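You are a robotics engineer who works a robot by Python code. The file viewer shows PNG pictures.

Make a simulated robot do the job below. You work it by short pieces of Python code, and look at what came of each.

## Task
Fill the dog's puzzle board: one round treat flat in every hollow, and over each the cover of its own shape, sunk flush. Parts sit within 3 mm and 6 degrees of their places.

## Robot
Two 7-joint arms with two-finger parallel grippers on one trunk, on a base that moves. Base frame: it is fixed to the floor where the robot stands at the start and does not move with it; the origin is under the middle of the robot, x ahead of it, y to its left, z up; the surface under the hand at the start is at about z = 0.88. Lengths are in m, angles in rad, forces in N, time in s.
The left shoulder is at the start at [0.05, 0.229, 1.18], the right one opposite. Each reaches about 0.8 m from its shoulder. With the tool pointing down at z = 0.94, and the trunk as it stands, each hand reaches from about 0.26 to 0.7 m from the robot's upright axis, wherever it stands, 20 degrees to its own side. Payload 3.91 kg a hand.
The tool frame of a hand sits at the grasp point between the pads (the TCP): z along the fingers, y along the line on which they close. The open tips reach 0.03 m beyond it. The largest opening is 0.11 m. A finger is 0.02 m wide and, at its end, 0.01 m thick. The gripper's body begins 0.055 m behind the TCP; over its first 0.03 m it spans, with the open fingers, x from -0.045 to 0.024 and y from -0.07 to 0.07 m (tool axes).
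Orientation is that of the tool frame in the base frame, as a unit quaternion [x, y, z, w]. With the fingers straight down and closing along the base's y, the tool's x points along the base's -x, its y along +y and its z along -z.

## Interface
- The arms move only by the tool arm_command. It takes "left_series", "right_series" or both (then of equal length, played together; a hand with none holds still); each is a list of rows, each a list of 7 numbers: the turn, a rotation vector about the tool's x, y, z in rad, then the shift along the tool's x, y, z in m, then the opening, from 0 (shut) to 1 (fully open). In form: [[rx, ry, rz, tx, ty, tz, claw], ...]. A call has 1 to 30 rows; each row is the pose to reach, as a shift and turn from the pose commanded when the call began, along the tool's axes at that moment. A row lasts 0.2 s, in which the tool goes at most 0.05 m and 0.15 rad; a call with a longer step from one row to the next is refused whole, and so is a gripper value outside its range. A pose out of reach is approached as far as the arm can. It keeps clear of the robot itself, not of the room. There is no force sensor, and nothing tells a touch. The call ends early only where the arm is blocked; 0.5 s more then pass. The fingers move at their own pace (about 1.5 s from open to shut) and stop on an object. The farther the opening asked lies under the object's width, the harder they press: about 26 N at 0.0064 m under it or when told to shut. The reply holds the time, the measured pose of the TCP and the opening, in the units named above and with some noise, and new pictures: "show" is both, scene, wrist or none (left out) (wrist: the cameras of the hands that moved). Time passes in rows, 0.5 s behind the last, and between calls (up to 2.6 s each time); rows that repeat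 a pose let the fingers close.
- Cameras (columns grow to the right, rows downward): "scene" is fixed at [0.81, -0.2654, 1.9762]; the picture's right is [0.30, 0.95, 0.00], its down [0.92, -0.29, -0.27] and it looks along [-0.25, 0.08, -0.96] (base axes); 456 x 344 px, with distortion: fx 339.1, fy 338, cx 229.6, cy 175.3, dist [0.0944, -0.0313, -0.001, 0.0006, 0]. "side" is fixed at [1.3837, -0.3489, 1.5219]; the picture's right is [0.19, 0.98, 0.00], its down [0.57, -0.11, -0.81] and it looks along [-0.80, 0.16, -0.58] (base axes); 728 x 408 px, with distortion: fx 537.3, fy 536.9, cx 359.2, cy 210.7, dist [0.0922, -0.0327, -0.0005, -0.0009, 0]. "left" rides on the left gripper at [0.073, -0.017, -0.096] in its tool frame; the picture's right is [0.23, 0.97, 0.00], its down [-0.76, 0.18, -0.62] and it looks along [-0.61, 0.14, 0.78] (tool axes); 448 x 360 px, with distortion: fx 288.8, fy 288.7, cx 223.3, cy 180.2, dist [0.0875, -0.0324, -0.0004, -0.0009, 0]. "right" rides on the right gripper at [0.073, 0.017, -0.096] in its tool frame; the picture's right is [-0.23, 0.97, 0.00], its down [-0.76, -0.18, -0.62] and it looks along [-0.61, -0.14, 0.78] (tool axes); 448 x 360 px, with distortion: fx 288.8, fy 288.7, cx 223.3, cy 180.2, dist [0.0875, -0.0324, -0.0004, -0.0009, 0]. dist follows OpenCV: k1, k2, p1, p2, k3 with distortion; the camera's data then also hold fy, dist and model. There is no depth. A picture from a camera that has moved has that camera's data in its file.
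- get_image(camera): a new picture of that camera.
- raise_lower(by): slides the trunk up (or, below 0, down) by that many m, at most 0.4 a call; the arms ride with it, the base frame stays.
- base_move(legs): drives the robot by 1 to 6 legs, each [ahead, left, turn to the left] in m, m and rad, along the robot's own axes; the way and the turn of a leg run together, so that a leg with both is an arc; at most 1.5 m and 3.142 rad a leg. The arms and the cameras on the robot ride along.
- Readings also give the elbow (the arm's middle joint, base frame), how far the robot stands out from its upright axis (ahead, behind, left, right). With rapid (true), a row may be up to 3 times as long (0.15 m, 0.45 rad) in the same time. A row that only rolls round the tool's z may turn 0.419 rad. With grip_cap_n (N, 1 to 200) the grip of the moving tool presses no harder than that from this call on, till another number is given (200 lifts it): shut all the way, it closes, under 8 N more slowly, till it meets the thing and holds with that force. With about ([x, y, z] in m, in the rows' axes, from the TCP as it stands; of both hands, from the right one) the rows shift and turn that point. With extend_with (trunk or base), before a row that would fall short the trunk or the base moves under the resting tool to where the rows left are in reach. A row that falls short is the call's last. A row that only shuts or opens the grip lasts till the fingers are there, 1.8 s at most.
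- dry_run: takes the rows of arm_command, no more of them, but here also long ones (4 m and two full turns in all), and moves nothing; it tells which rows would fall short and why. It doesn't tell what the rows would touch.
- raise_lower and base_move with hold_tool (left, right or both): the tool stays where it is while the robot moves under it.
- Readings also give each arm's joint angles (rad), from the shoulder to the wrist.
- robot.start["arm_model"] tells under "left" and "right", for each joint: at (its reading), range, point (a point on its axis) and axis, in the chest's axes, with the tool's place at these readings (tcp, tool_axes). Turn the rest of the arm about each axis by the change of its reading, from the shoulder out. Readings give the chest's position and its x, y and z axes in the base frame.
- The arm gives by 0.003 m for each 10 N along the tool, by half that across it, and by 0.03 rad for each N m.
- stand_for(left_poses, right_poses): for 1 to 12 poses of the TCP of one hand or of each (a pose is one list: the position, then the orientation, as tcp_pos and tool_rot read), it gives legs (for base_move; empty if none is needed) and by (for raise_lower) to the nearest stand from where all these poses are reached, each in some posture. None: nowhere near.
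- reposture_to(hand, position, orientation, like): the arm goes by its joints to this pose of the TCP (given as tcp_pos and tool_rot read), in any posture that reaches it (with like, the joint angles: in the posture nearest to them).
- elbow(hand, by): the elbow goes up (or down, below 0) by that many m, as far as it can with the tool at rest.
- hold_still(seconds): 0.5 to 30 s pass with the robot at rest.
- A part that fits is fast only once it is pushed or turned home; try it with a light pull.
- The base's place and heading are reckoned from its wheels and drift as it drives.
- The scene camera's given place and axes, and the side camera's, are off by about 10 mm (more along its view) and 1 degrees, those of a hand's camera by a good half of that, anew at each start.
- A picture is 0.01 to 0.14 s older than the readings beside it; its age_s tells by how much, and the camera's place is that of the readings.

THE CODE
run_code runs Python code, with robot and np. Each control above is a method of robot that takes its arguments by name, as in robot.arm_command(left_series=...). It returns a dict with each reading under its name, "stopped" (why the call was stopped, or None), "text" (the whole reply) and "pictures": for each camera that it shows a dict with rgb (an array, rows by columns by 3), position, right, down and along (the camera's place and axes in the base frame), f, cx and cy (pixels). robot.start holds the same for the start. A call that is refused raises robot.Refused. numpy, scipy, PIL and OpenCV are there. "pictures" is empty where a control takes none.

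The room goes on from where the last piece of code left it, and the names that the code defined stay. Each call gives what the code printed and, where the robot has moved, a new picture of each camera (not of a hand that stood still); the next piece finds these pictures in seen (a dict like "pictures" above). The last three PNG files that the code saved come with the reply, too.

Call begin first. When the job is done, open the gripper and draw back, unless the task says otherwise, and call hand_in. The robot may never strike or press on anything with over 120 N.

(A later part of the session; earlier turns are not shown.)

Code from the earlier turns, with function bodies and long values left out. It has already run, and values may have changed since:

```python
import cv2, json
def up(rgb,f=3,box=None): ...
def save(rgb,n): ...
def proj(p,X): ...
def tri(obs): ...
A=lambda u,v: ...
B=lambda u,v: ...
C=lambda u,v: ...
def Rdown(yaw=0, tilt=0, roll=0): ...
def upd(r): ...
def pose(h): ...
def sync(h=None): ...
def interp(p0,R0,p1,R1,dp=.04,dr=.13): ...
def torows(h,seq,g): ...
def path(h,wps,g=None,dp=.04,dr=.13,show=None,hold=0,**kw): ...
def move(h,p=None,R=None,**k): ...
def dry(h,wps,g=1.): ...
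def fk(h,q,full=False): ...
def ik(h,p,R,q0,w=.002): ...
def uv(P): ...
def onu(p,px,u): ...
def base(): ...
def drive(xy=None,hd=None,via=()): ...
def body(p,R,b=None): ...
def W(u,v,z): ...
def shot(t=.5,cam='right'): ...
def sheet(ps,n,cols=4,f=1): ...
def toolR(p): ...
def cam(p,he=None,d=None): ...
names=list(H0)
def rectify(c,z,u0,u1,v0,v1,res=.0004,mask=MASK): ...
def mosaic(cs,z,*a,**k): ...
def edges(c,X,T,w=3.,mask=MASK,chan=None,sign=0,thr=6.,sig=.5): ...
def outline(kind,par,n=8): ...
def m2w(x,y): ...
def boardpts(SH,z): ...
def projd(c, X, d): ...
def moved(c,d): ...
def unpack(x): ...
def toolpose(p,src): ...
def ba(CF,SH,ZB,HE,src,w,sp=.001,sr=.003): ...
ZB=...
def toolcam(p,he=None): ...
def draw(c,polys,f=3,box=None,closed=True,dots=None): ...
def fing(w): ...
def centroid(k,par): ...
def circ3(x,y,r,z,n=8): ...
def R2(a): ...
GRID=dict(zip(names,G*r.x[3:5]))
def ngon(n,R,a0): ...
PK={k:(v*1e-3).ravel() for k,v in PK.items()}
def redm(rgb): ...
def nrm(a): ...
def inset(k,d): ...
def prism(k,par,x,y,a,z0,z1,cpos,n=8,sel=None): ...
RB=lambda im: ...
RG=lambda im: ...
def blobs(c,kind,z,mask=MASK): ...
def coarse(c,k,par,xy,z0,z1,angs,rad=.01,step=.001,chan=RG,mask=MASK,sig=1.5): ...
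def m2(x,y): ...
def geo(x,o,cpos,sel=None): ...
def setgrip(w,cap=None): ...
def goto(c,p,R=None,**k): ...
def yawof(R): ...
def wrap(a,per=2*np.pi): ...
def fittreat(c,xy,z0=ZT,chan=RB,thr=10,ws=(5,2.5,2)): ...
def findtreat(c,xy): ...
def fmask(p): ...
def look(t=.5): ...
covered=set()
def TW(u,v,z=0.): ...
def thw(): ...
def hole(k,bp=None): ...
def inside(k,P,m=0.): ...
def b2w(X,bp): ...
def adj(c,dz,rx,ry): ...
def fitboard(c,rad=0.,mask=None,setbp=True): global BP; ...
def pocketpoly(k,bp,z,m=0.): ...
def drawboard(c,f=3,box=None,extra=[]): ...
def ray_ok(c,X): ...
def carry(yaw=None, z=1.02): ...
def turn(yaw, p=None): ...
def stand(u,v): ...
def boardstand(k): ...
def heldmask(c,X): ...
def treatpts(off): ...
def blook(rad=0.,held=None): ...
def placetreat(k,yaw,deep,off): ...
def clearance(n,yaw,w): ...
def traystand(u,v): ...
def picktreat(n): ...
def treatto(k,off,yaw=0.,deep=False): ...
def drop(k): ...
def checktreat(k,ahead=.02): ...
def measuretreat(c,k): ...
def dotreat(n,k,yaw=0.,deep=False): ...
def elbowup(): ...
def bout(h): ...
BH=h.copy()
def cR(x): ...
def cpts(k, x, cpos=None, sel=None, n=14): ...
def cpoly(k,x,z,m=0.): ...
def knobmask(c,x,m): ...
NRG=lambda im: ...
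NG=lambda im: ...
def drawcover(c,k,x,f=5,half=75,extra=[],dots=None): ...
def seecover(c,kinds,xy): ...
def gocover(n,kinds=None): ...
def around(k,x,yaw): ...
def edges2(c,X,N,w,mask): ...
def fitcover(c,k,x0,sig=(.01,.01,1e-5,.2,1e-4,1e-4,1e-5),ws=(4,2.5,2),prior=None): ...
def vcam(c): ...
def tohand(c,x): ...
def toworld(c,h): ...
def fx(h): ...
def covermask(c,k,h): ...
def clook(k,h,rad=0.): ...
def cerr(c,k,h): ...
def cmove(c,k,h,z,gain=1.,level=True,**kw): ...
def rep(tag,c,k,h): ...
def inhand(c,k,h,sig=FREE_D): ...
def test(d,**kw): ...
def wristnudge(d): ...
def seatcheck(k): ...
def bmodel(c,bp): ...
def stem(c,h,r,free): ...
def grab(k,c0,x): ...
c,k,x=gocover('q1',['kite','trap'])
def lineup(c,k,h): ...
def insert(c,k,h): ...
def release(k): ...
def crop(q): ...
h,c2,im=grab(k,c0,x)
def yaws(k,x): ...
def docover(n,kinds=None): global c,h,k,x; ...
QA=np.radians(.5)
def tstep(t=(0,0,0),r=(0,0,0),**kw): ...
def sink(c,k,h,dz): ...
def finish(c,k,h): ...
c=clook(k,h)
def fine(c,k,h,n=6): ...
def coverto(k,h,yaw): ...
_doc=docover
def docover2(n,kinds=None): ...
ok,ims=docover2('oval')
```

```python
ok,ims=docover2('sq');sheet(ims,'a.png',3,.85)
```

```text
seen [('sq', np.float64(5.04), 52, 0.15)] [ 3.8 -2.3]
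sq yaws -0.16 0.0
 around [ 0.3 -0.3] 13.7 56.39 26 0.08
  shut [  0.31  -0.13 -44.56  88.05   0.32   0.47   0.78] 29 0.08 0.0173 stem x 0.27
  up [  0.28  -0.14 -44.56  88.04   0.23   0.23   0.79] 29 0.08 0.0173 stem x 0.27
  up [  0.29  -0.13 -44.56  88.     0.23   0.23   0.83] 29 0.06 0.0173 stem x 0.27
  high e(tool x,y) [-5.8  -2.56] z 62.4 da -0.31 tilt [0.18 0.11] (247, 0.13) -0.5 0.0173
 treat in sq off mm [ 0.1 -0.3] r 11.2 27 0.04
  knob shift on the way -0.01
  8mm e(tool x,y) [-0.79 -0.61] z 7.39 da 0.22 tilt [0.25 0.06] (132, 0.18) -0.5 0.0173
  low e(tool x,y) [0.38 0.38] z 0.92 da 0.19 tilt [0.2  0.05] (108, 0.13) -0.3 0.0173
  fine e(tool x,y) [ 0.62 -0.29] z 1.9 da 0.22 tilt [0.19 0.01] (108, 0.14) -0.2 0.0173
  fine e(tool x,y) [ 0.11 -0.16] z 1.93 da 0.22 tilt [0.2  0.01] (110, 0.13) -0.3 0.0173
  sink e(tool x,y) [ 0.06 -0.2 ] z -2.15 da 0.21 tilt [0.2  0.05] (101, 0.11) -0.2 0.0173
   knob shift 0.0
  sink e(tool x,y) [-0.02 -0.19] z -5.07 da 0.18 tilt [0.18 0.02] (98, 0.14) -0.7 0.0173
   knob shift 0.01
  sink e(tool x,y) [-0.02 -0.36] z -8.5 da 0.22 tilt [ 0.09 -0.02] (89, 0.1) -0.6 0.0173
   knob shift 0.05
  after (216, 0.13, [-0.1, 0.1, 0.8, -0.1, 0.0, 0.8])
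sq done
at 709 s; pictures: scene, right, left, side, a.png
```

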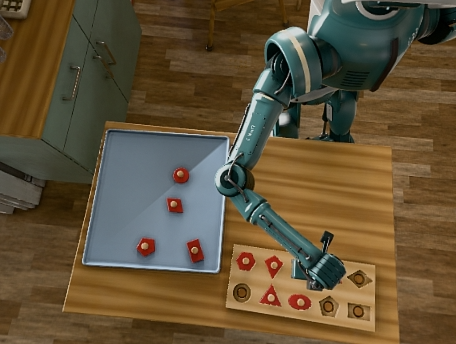

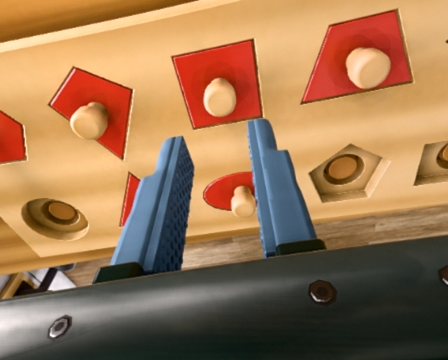

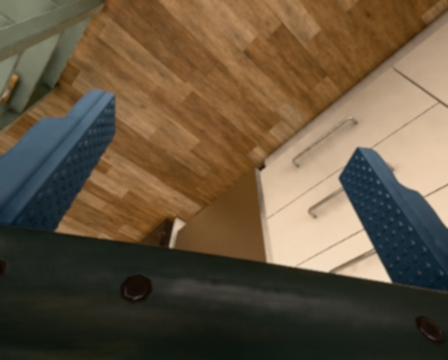

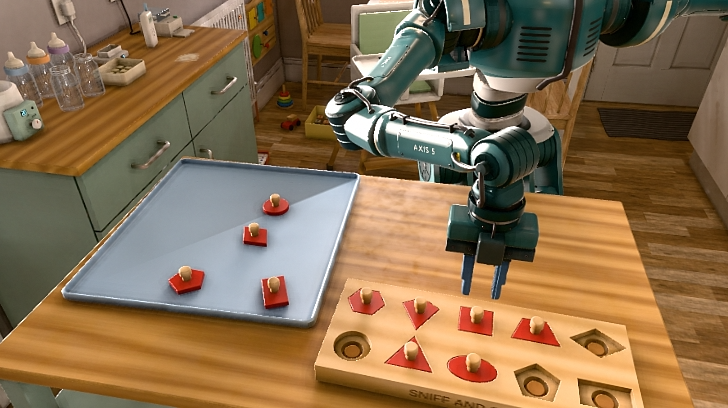

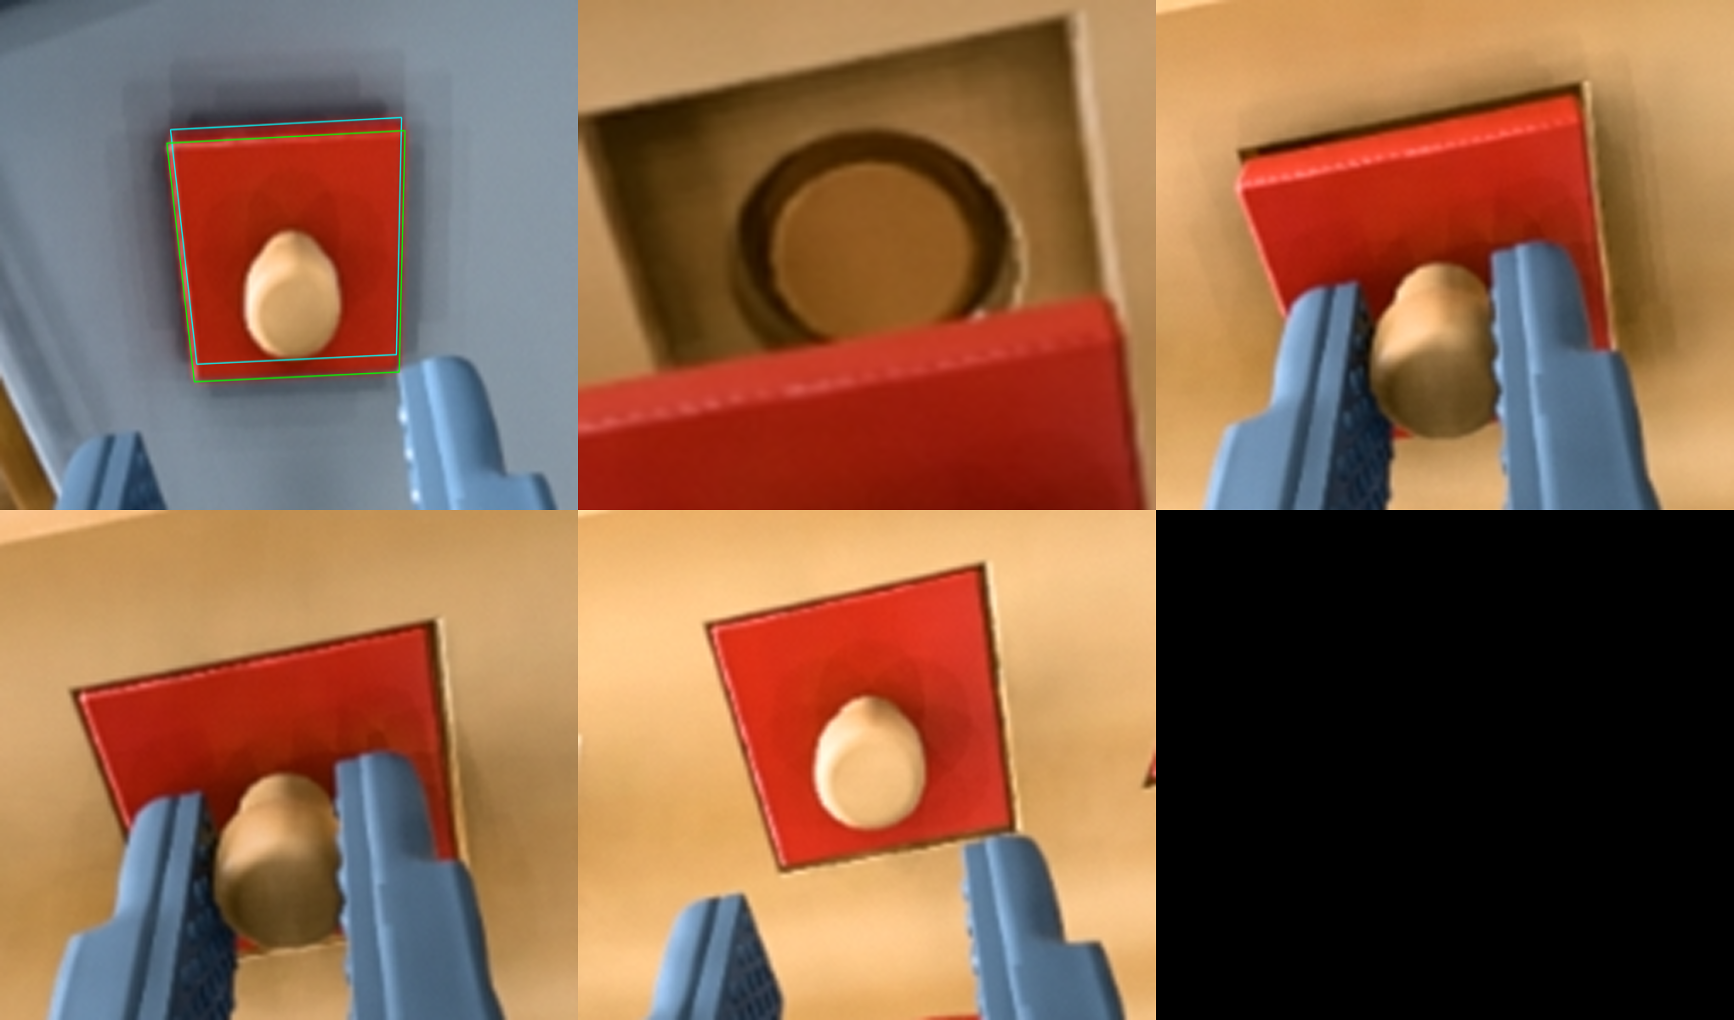

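```python
ok,ims=docover2('rh');sheet(ims,'a.png',3,.85)
```

```text
elbow 0.069 [0.5965, -0.1941, 1.175] None
 seen [('rh', np.float64(5.1), 50, 0.17)] [ 0.1 -3.4]
rh yaws -0.58 0.0
 around [-0.2  0.3] 13.0 32.37 30 0.04
  shut [ -0.04  -0.29 -43.88  88.15  -0.01  -0.21   0.8 ] 32 0.04 0.0178 stem x -0.07
  up [ -0.08  -0.28 -43.88  88.17  -0.01  -0.21   0.79] 32 0.06 0.0178 stem x -0.06
  up [ -0.07  -0.31 -43.88  88.14  -0.01  -0.21   0.81] 32 0.05 0.0178 stem x -0.08
  high e(tool x,y) [-7.32 -0.67] z 63.01 da 0.33 tilt [-0.21 -0.  ] (141, 0.1) 0.3 0.0178
 treat in rh off mm [ 0.9 -0.3] r 11.1 31 0.08
  knob shift on the way -0.01
  8mm e(tool x,y) [ 0.37 -0.06] z 7.19 da -0.16 tilt [ 0.32 -0.24] (87, 0.12) -0.4 0.0178
  low e(tool x,y) [-0.72  0.13] z 1.31 da -0.14 tilt [-0.23 -0.14] (83, 0.08) 0.2 0.0178
  fine e(tool x,y) [ 0.27 -0.18] z 1.27 da -0.16 tilt [-0.23 -0.08] (82, 0.1) -0.0 0.0178
  sink e(tool x,y) [ 0.37 -0.  ] z -1.67 da -0.14 tilt [-0.18 -0.11] (82, 0.1) -0.1 0.0178
   knob shift 0.01
  sink e(tool x,y) [0.61 0.42] z -5.72 da -0.1 tilt [-0.18 -0.1 ] (78, 0.13) -0.7 0.0178
   knob shift 0.0
  sink e(tool x,y) [0.45 0.33] z -8.16 da -0.11 tilt [-0.11 -0.17] (75, 0.11) -0.2 0.0178
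   knob shift -0.01
  after (106, 0.12, [-0.5, 0.6, 1.9, -0.4, 0.4, 0.5])
rh done
at 747 s; pictures: scene, right, left, side, a.png
```

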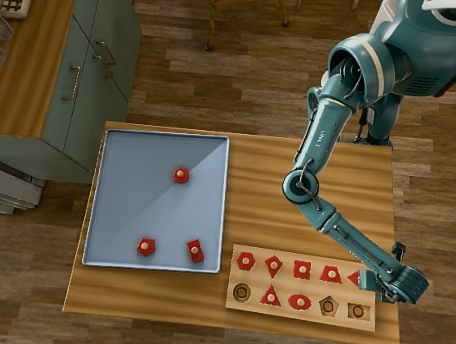

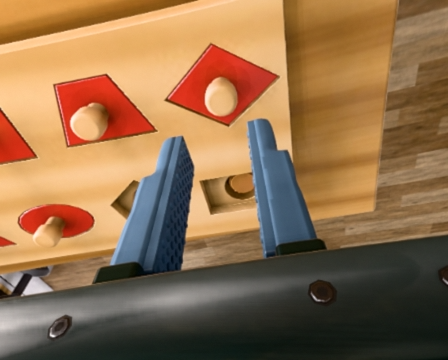

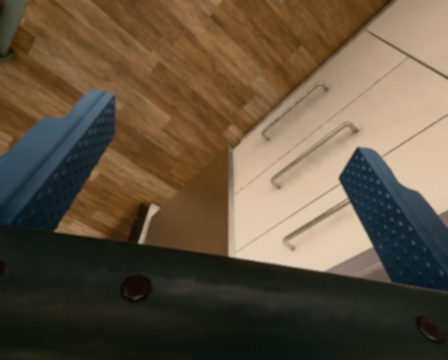

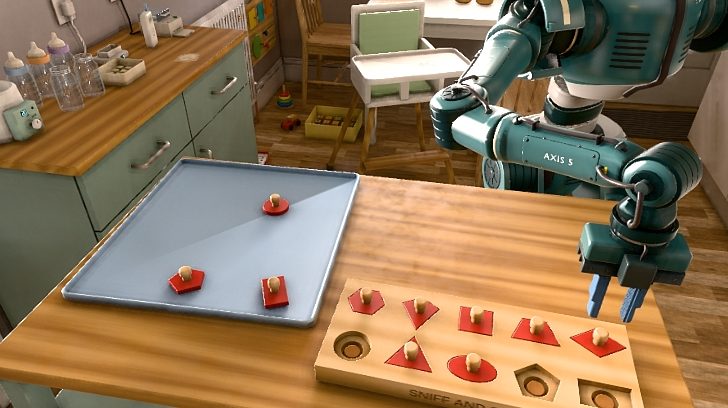

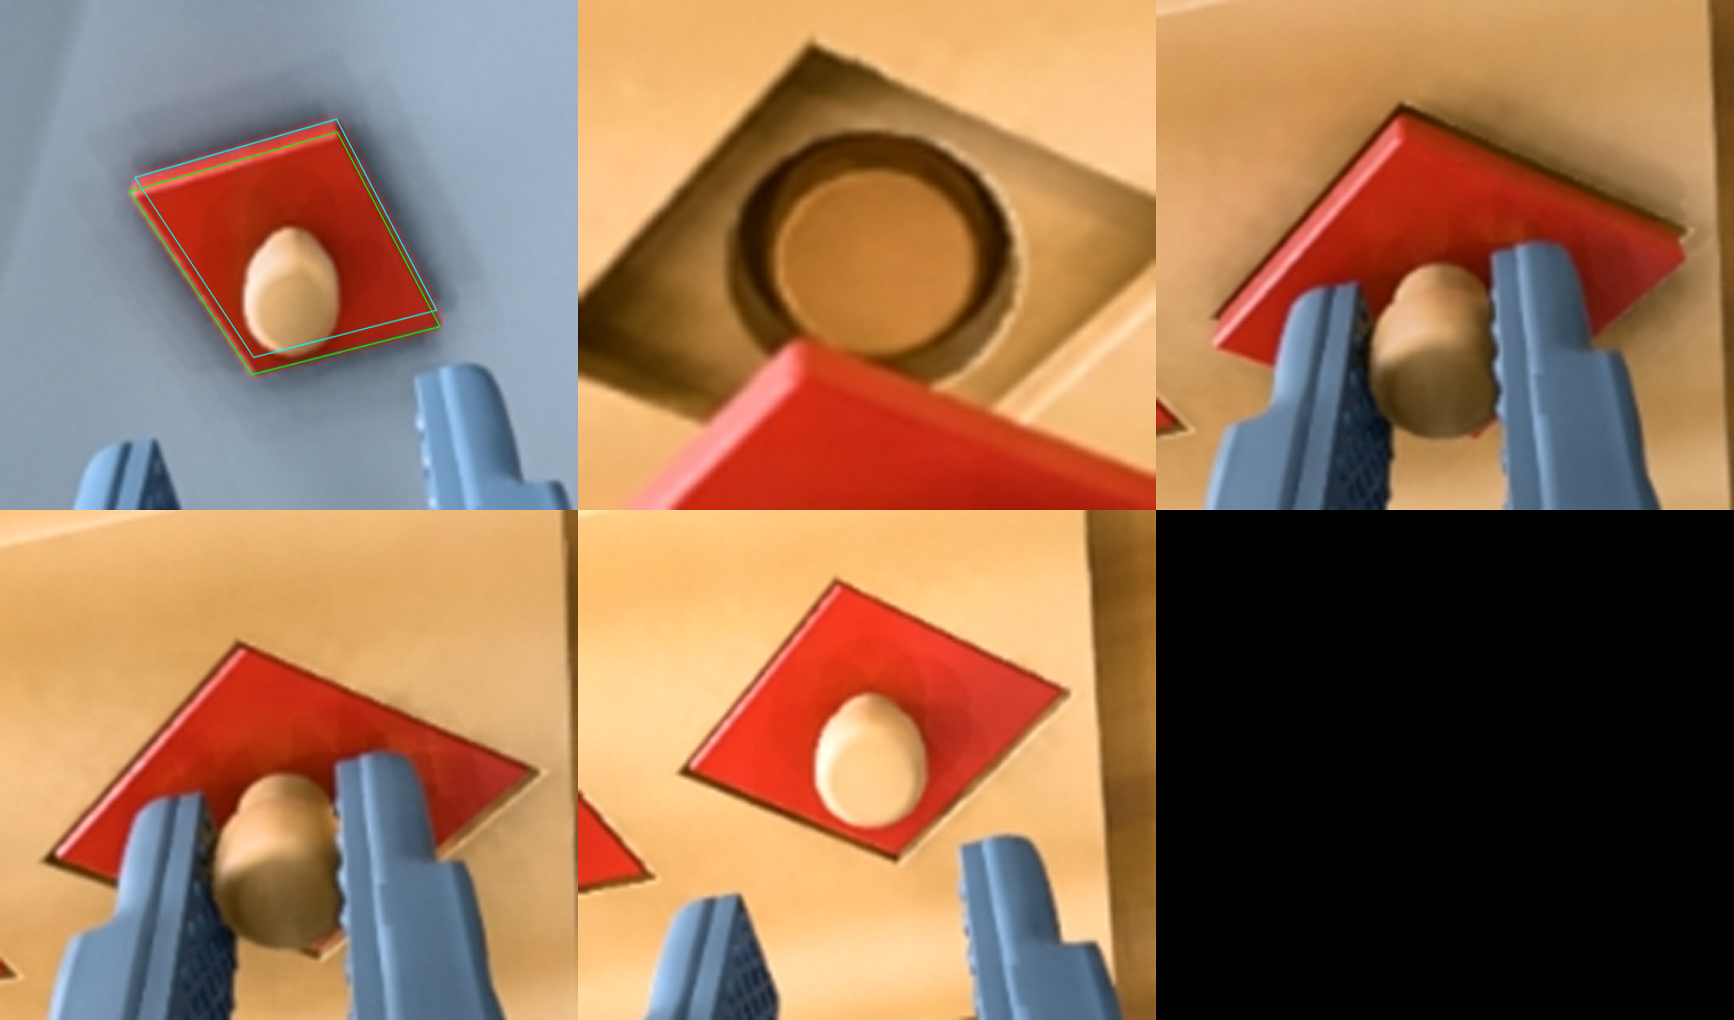

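```python
ok,ims=docover2('rect');sheet(ims,'a.png',3,.85)
```

```text
elbow 0.05 [0.6638, -0.0421, 1.1804] None
 seen [('rect', np.float64(4.92), 50, 0.22)] [ 0.9 -3. ]
rect yaws -1.1 0.0
 around [ 0.6 -0.4] 14.7 3.0 30 0.11
  shut [  0.36   0.03 -45.59  88.2    0.03   0.06   0.89] 38 0.08 0.0176 stem x 0.35
  up [  0.25  -0.03 -45.59  88.2    0.03   0.06   0.93] 39 0.08 0.0176 stem x 0.34
  up [  0.25  -0.07 -45.59  88.14   0.03   0.06   0.95] 39 0.07 0.0176 stem x 0.35
  high e(tool x,y) [-6.52 -0.74] z 62.7 da 0.17 tilt [0.32 0.04] (138, 0.09) 0.1 0.0176
 treat in rect off mm [0.3 0.4] r 11.2 40 0.13
  knob shift on the way -0.02
  8mm e(tool x,y) [-1.16 -1.05] z 8.37 da 0.19 tilt [-0.32 -0.26] (102, 0.11) -0.2 0.0176
  low e(tool x,y) [0.71 0.06] z 0.44 da -0.34 tilt [-0.24  0.24] (96, 0.13) 0.0 0.0176
  fine e(tool x,y) [-0.35  0.23] z 0.43 da -0.36 tilt [-0.36  0.19] (96, 0.17) -0.6 0.0176
  fine e(tool x,y) [-0.27  1.19] z 0.52 da 0.14 tilt [0.28 0.01] (97, 0.14) 0.2 0.0176
  fine e(tool x,y) [0.58 0.04] z 0.24 da 0.12 tilt [0.16 0.09] (96, 0.13) -0.3 0.0176
  fine e(tool x,y) [ 0.1  -0.63] z 2.15 da 0.13 tilt [0.25 0.02] (96, 0.13) -0.6 0.0176
  fine e(tool x,y) [ 0.09 -0.02] z 0.78 da 0.14 tilt [0.27 0.06] (96, 0.14) -0.7 0.0176
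  sink e(tool x,y) [-0.09 -0.27] z -2.44 da 0.11 tilt [0.12 0.12] (96, 0.13) 0.7 0.0176
   knob shift -0.0
  sink e(tool x,y) [-0.08 -0.36] z -5.45 da 0.17 tilt [0.29 0.07] (95, 0.13) 0.2 0.0176
   knob shift -0.0
  sink e(tool x,y) [-0.04  0.43] z -8.24 da 0.15 tilt [0.2  0.04] (94, 0.12) -0.2 0.0176
   knob shift 0.0
  after (108, 0.08, [0.6, 0.3, 0.8, -0.1, 0.4, 0.1])
rect done
at 792 s; pictures: scene, right, left, side, a.png
```

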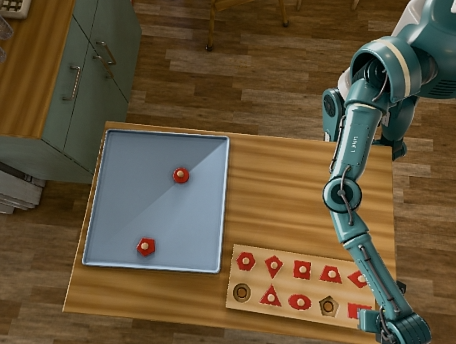

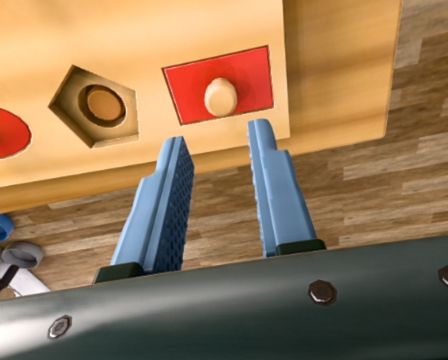

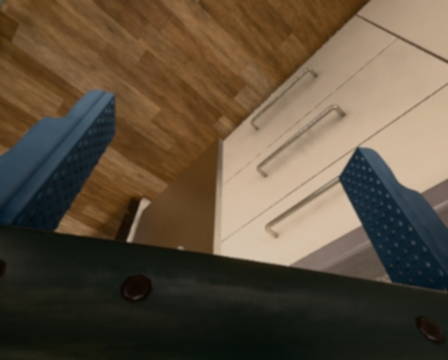

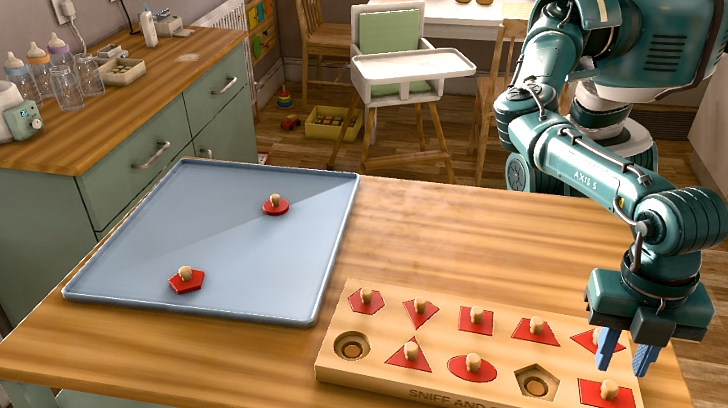

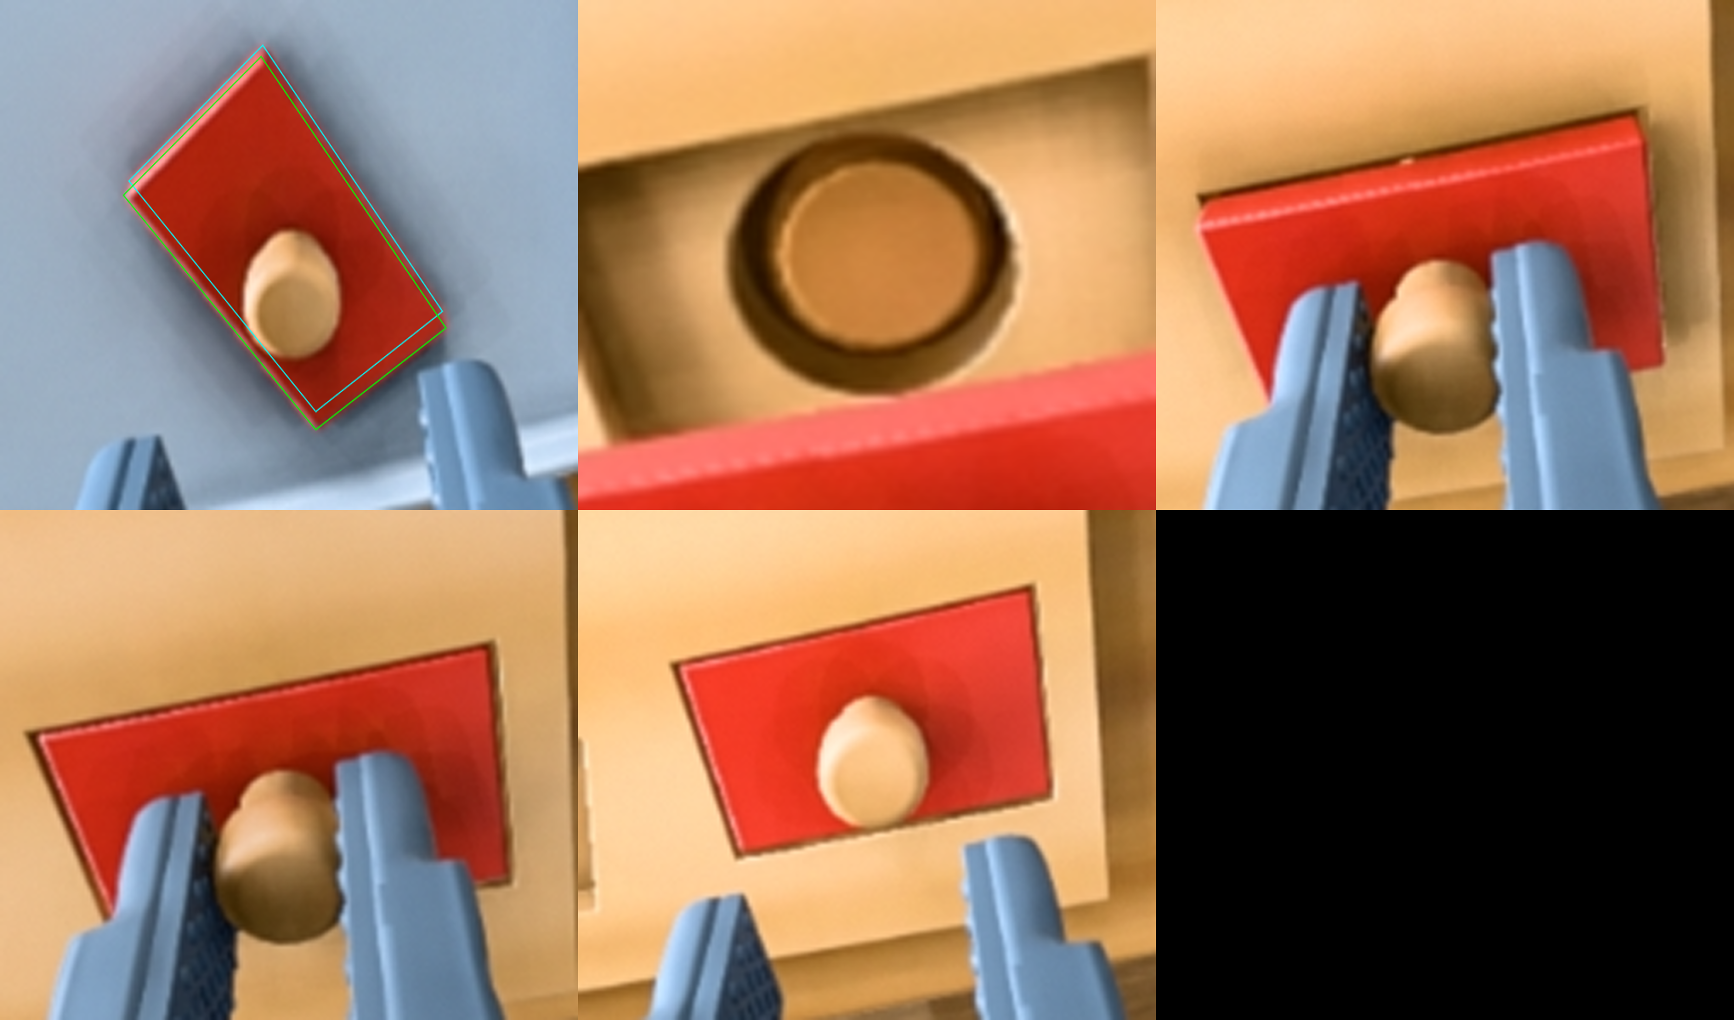

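```python
ok,ims=docover2('pent');sheet(ims,'a.png',3,.85)
```

```text
seen [('pent', np.float64(5.05), 68, 0.27)] [ 5.5 -3.1]
pent yaws 0.61 0.0
 around [-0.5  0.5] 13.3 29.01 32 0.05
  shut [ -0.23  -0.2  -44.29  16.34   0.14   0.12   0.86] 37 0.05 0.0174 stem x -0.14
  up [ -0.31  -0.15 -44.29  16.34   0.14   0.12   0.89] 37 0.06 0.0174 stem x -0.15
  up [ -0.29  -0.13 -44.29  16.25   0.14   0.12   0.9 ] 37 0.05 0.0174 stem x -0.14
  high e(tool x,y) [-4.02 -4.87] z 62.7 da 0.58 tilt [ 0.13 -0.07] (84, 0.08) -0.1 0.0174
 treat in pent off mm [ 1.1 -0.2] r 11.1 24 0.06
  knob shift on the way 0.12
  8mm e(tool x,y) [ 0.05 -0.08] z 8.61 da 0.09 tilt [ 0.12 -0.09] (44, 0.1) 0.1 0.0174
  low e(tool x,y) [ 0.21 -0.  ] z 1.27 da 0.11 tilt [ 0.16 -0.06] (38, 0.06) -0.0 0.0174
  sink e(tool x,y) [-0.45 -0.33] z -1.53 da -0.21 tilt [-0.15 -0.02] (36, 0.08) 0.4 0.0174
   knob shift -0.0
  sink e(tool x,y) [-0.42 -0.39] z -6.11 da -0.2 tilt [-0.11  0.1 ] (35, 0.1) 0.1 0.0174
   knob shift 0.0
  sink e(tool x,y) [-0.28 -0.35] z -7.17 da -0.25 tilt [-0.07 -0.05] (33, 0.08) -0.4 0.0174
   knob shift 0.01
pent NOT done
at 825 s; pictures: scene, right, left, side, a.png
```

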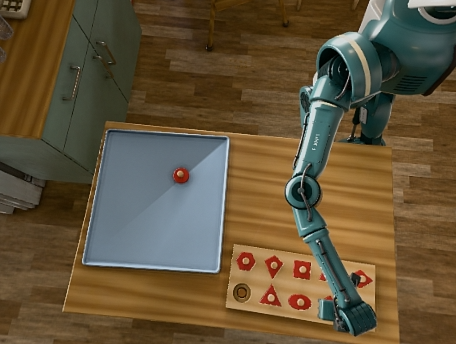

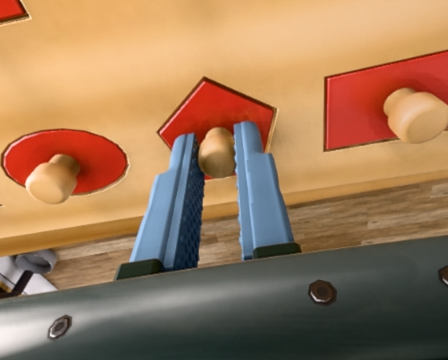

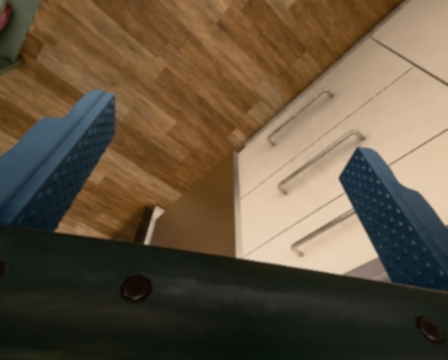

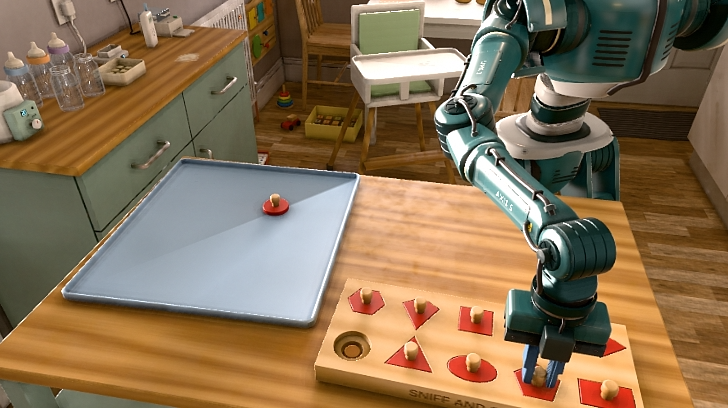

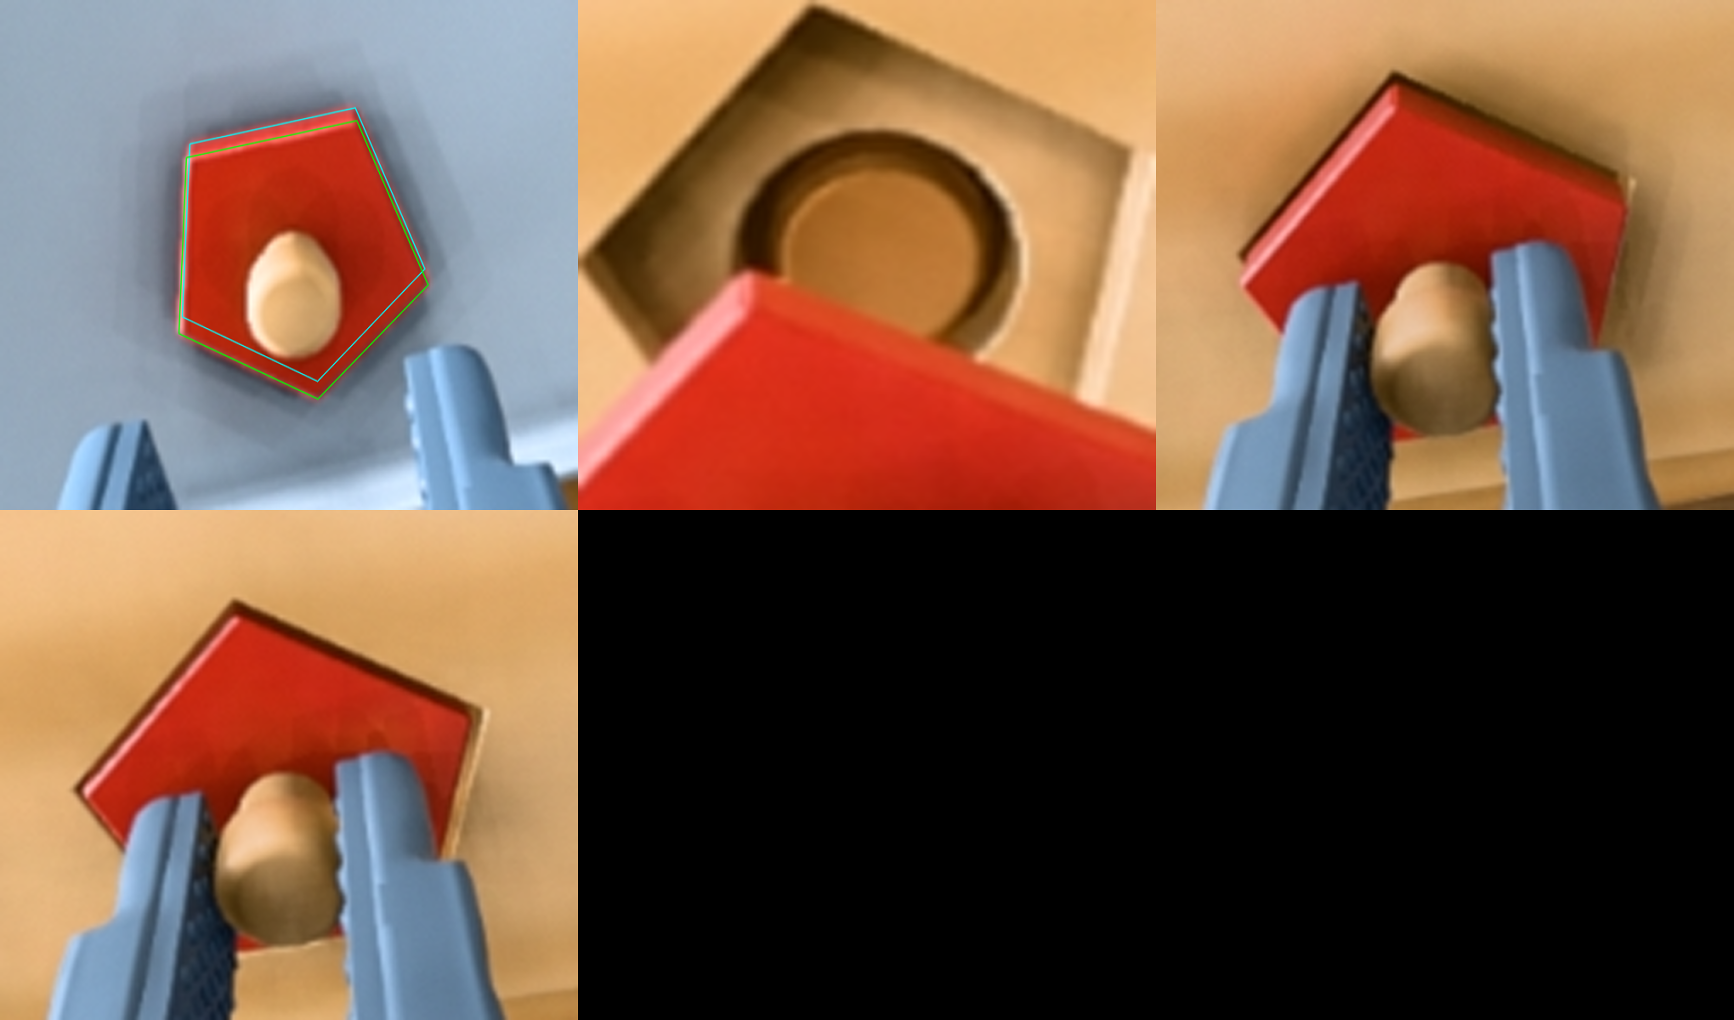

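```python
c,e=sink(c,k,h,.0012);im=crop(c);sheet([im,release(k)],'a.png',2)
```

```text
sink e(tool x,y) [-0.29 -0.36] z -7.24 da -0.25 tilt [-0.07 -0.11] (33, 0.08) -0.4 0.0174
  after (58, 0.09, [-0.6, -1.1, 0.3, -0.3, -0.3, 0.2])
at 830 s; pictures: scene, right, side, a.png
```

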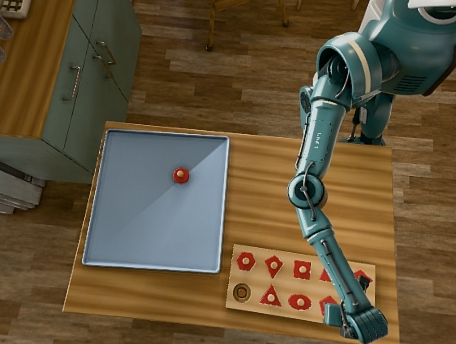

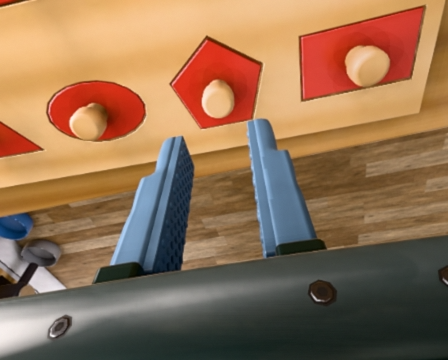

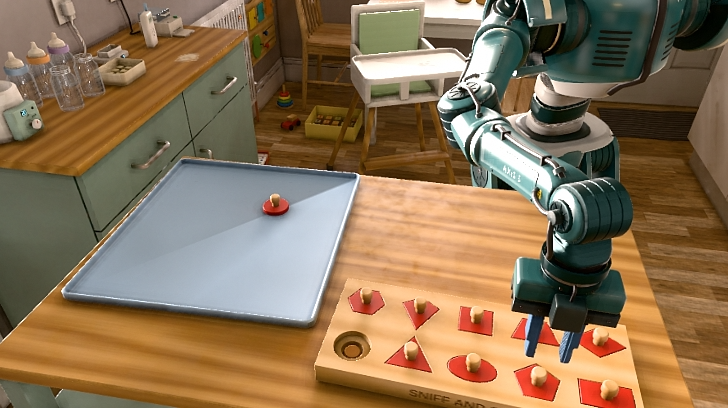

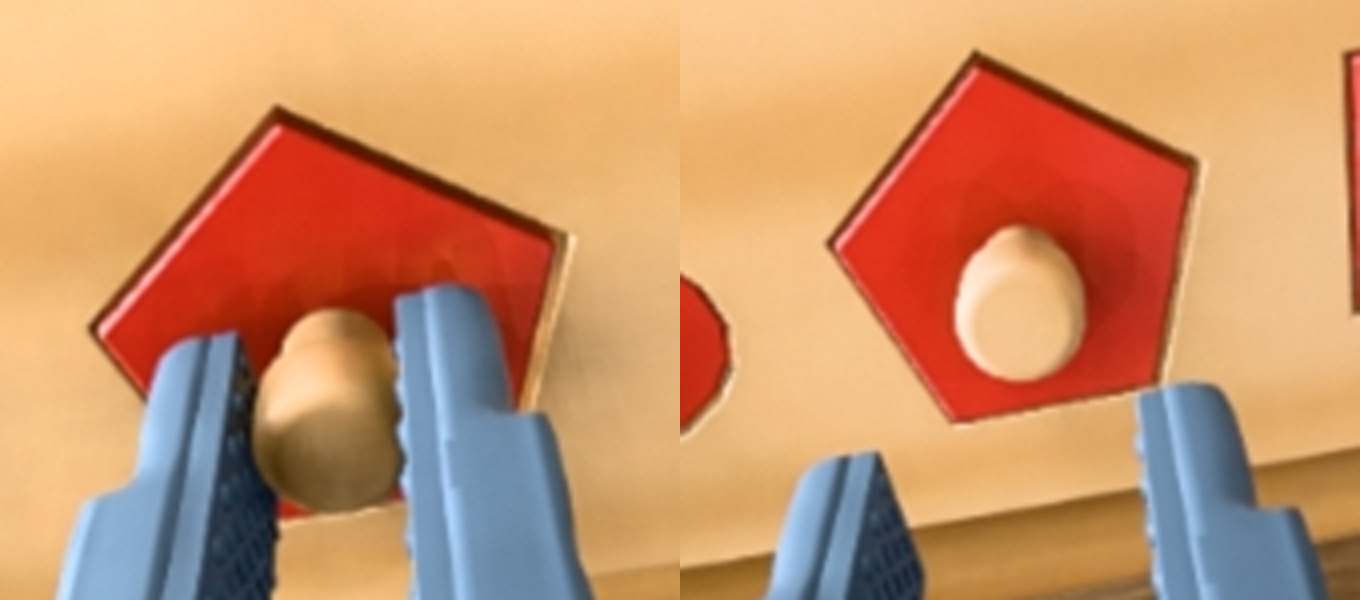

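```python
_yaws=yaws
yaws=lambda k,x:(.6,1.2) if k=='circ' else _yaws(k,x)
ok,ims=docover2('circ');sheet(ims,'a.png',3,.85)
```

```text
seen [('circ', np.float64(4.72), 69, 0.27)] [ 1.4 -2. ]
circ yaws 0.6 1.2
 around [ 0.5 -0.5] 14.5 0.19 35 0.29
  shut [  0.78  -0.12 -45.46 -12.     0.42   0.14   0.59] 36 0.14 0.0173 stem x 0.73
  up [  0.66  -0.12 -45.46 -11.92   0.23   0.14   0.64] 36 0.11 0.0173 stem x 0.73
  up [  0.63  -0.1  -45.46 -11.82   0.23   0.14   0.67] 36 0.1 0.0173 stem x 0.73
  high e(tool x,y) [-3.42 -0.8 ] z 59.81 da 0.0 tilt [0.05 0.19] (80, 0.13) 0.5 0.0173
 treat in circ off mm [0.7 0.5] r 11.1 22 0.07
  knob shift on the way 0.07
  8mm e(tool x,y) [-0.57 -0.15] z 9.1 da 0.0 tilt [-0.   0.1] (28, 0.15) -0.1 0.0173
Traceback (most recent call last):
  File "code54", line 16, in docover
    c,ok=lineup(c,k,h);ims=[cv2.resize(im0,(680,600)),crop(c)]
         ~~~~~~^^^^^^^
  File "code52", line 4, in lineup
    cmove(c,k,h,.0012,dp=.004);c=clook(k,h);rep('low',c,k,h)
                                 ~~~~~^^^^^
  File "code47", line 6, in clook
    c=look();return fitboard(c,rad,covermask(c,k,h))
                    ~~~~~~~~^^^^^^^^^^^^^^^^^^^^^^^^
  File "code35", line 51, in fitboard
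    if len(i)<25 or o['fit'][1]>.6: raise RuntimeError('board fit poor %s'%(o['fit'],))
                                    ^^^^^^^^^^^^^^^^^^^^^^^^^^^^^^^^^^^^^^^^^^^^^^^^^^^
RuntimeError: board fit poor (18, 0.15, [0.1, -1.2, -0.9, -0.3, -0.1, 0.0])
at 857 s; pictures: scene, right, left, side
```

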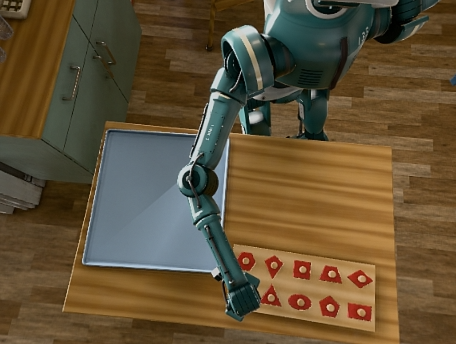

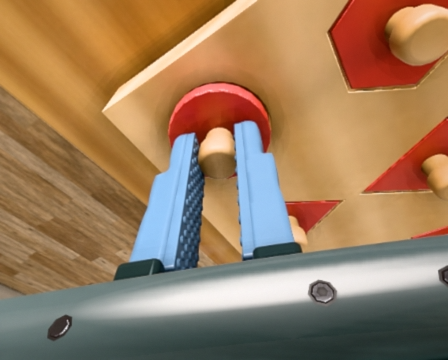

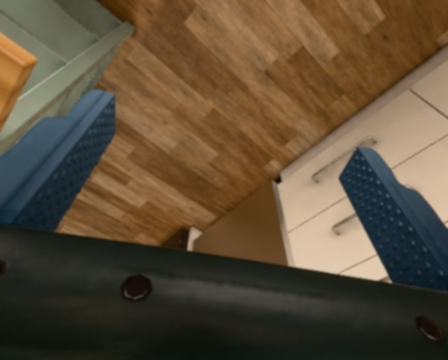

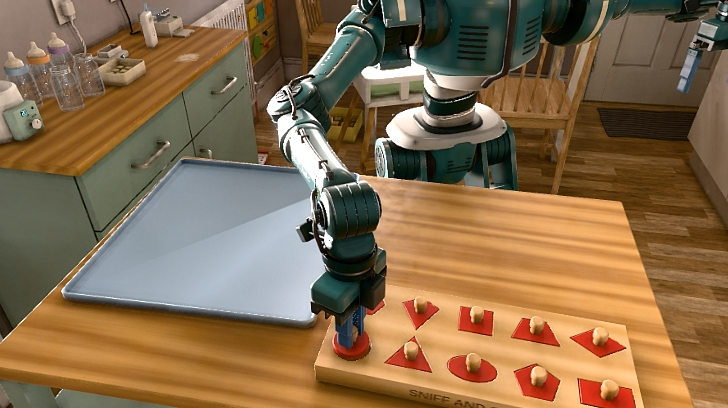

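```python
def bmodel(c,bp):
    cp=np.r_[(c['position'][:2]-bp[:2])@R2(bp[2]),c['position'][2]];Xs=[];Ns=[];lab=[]
    a,b=BH[:2];xs=np.arange(-a+.005,a,.006);ys=np.arange(-b+.005,b,.006)
    for sg in(-1,1):
        Xs+=[np.c_[xs,0*xs+sg*b,0*xs+ZB],np.c_[0*ys+sg*a,ys,0*ys+ZB]];Ns+=[np.tile([0,sg*1.],(len(xs),1)),np.tile([sg*1.,0],(len(ys),1))];lab+=['edge']*(len(xs)+len(ys))
    for k in names:
        if k in covered:
            P,N=outline(k,PK[k],10);v=((cp[:2]-GRID[k]-P)*N).sum(1)>-.01
            Xs.append(np.c_[P+GRID[k],np.full(len(P),ZB)][v]);Ns.append(N[v]);lab+=[k+'c']*int(v.sum());continue
        P,N=outline(k,PK[k],8);Xs.append(np.c_[P+GRID[k],np.full(len(P),ZB)]);Ns.append(N);lab+=[k]*len(P)
        P,N=outline('circ',[0,0,.0156],6);Q=P+(cp[:2]-GRID[k]-P)*(.009/(cp[2]-ZB+.009));v=inside(k,Q,.002)
        Xs.append(np.c_[P+GRID[k],np.full(len(P),ZB-.009)][v]);Ns.append(N[v]);lab+=[k+'o']*int(v.sum())
    return np.vstack(Xs),np.vstack(Ns),np.array(lab)
c=clook(k,h);rep('now',c,k,h)
save(draw(c,[(pocketpoly(q,c['bp'],ZB),(0,255,0)) for q in('circ','hex','kite','tri')],3,dots=c['dots']),'a.png');save(up(c['rgb'],6,(135,50,305,200)),'b.png')
```

```text
now e(tool x,y) [ 1.7  -0.92] z 1.71 da 0.0 tilt [-0.03  0.22] (55, 0.23) -0.1 0.0173
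at 857 s; pictures: scene, side, a.png, b.png
```

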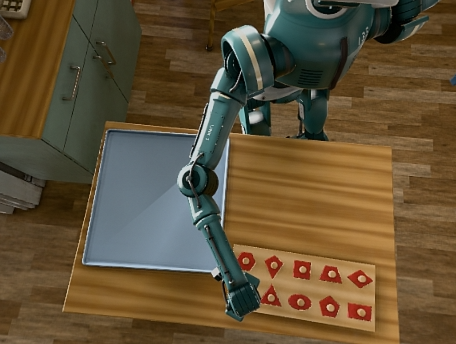

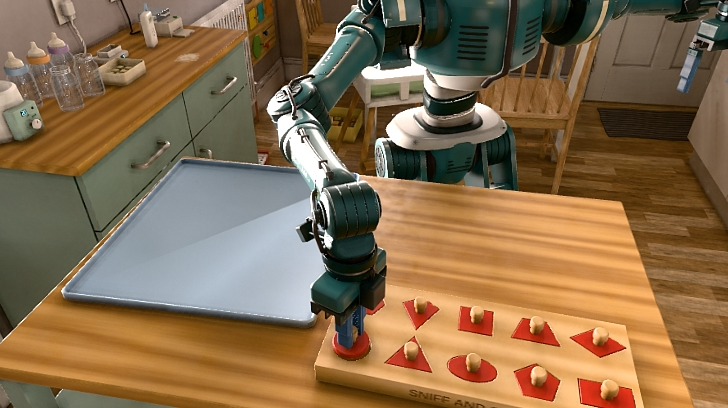

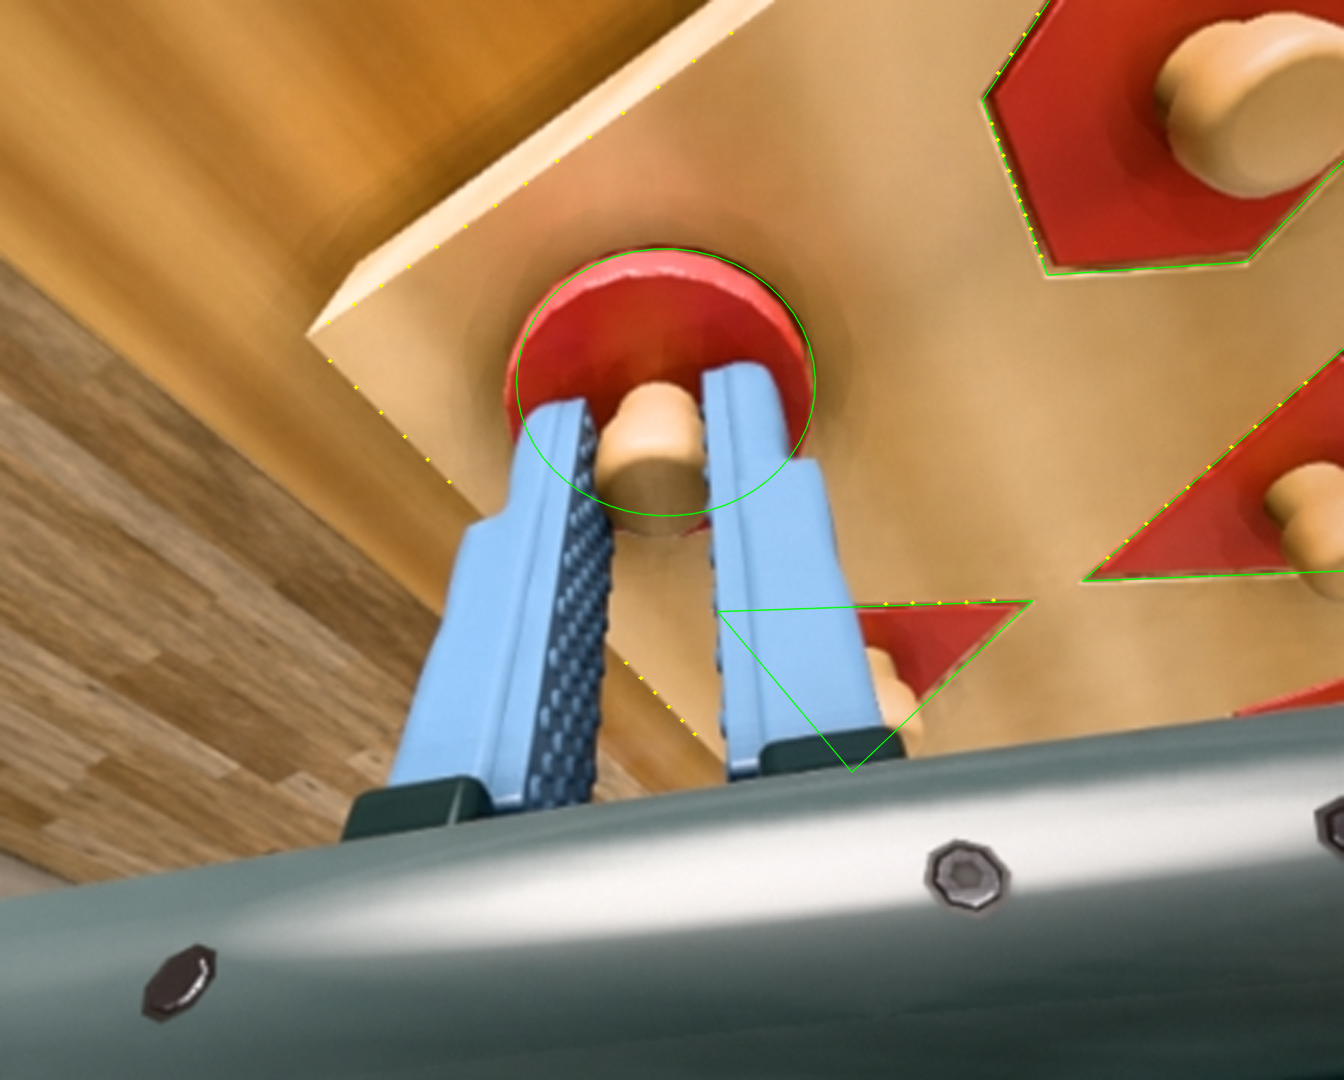

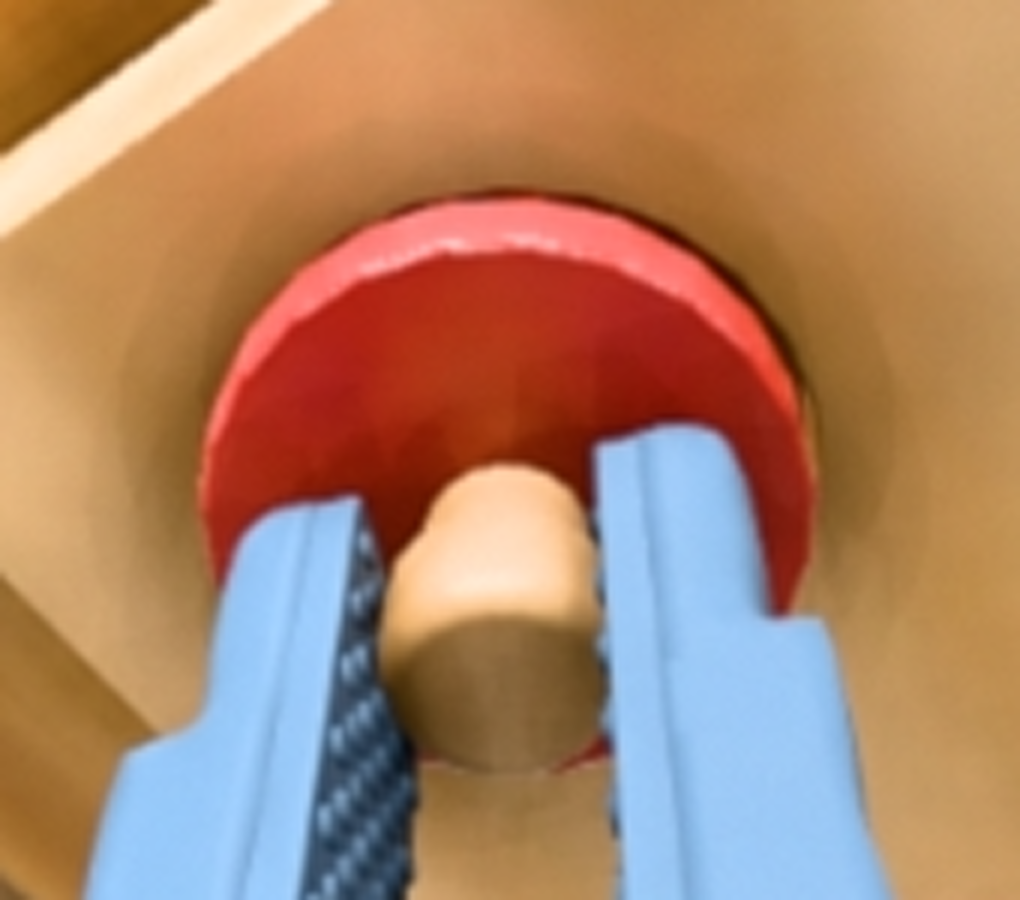

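```python
ok,ims=finish(c,k,h);sheet(ims,'a.png',3,.85)
```

```text
fine e(tool x,y) [-0.51  0.19] z 1.45 da 0.0 tilt [0.07 0.27] (54, 0.13) 0.1 0.0173
  fine e(tool x,y) [-0.29  0.6 ] z 1.2 da 0.0 tilt [0.08 0.28] (54, 0.12) 0.3 0.0173
  fine e(tool x,y) [-0.57 -0.09] z 1.34 da 0.0 tilt [0.07 0.26] (54, 0.14) -0.1 0.0173
  fine e(tool x,y) [ 0.25 -0.46] z 0.95 da 0.0 tilt [0.11 0.13] (53, 0.18) 0.6 0.0173
  sink e(tool x,y) [ 0.09 -0.47] z -1.54 da 0.0 tilt [-0.01  0.03] (54, 0.21) -0.2 0.0173
   knob shift -0.0
  sink e(tool x,y) [ 0.16 -0.46] z -5.59 da 0.0 tilt [0.02 0.09] (56, 0.25) 0.3 0.0173
   knob shift 0.0
  sink e(tool x,y) [ 0.37 -0.57] z -8.8 da 0.0 tilt [0.05 0.15] (54, 0.2) 0.4 0.0173
   knob shift -0.0
  after (115, 0.14, [-0.5, -1.3, -1.8, -0.2, -0.4, 0.2])
circ done
at 871 s; pictures: scene, right, side, a.png
```

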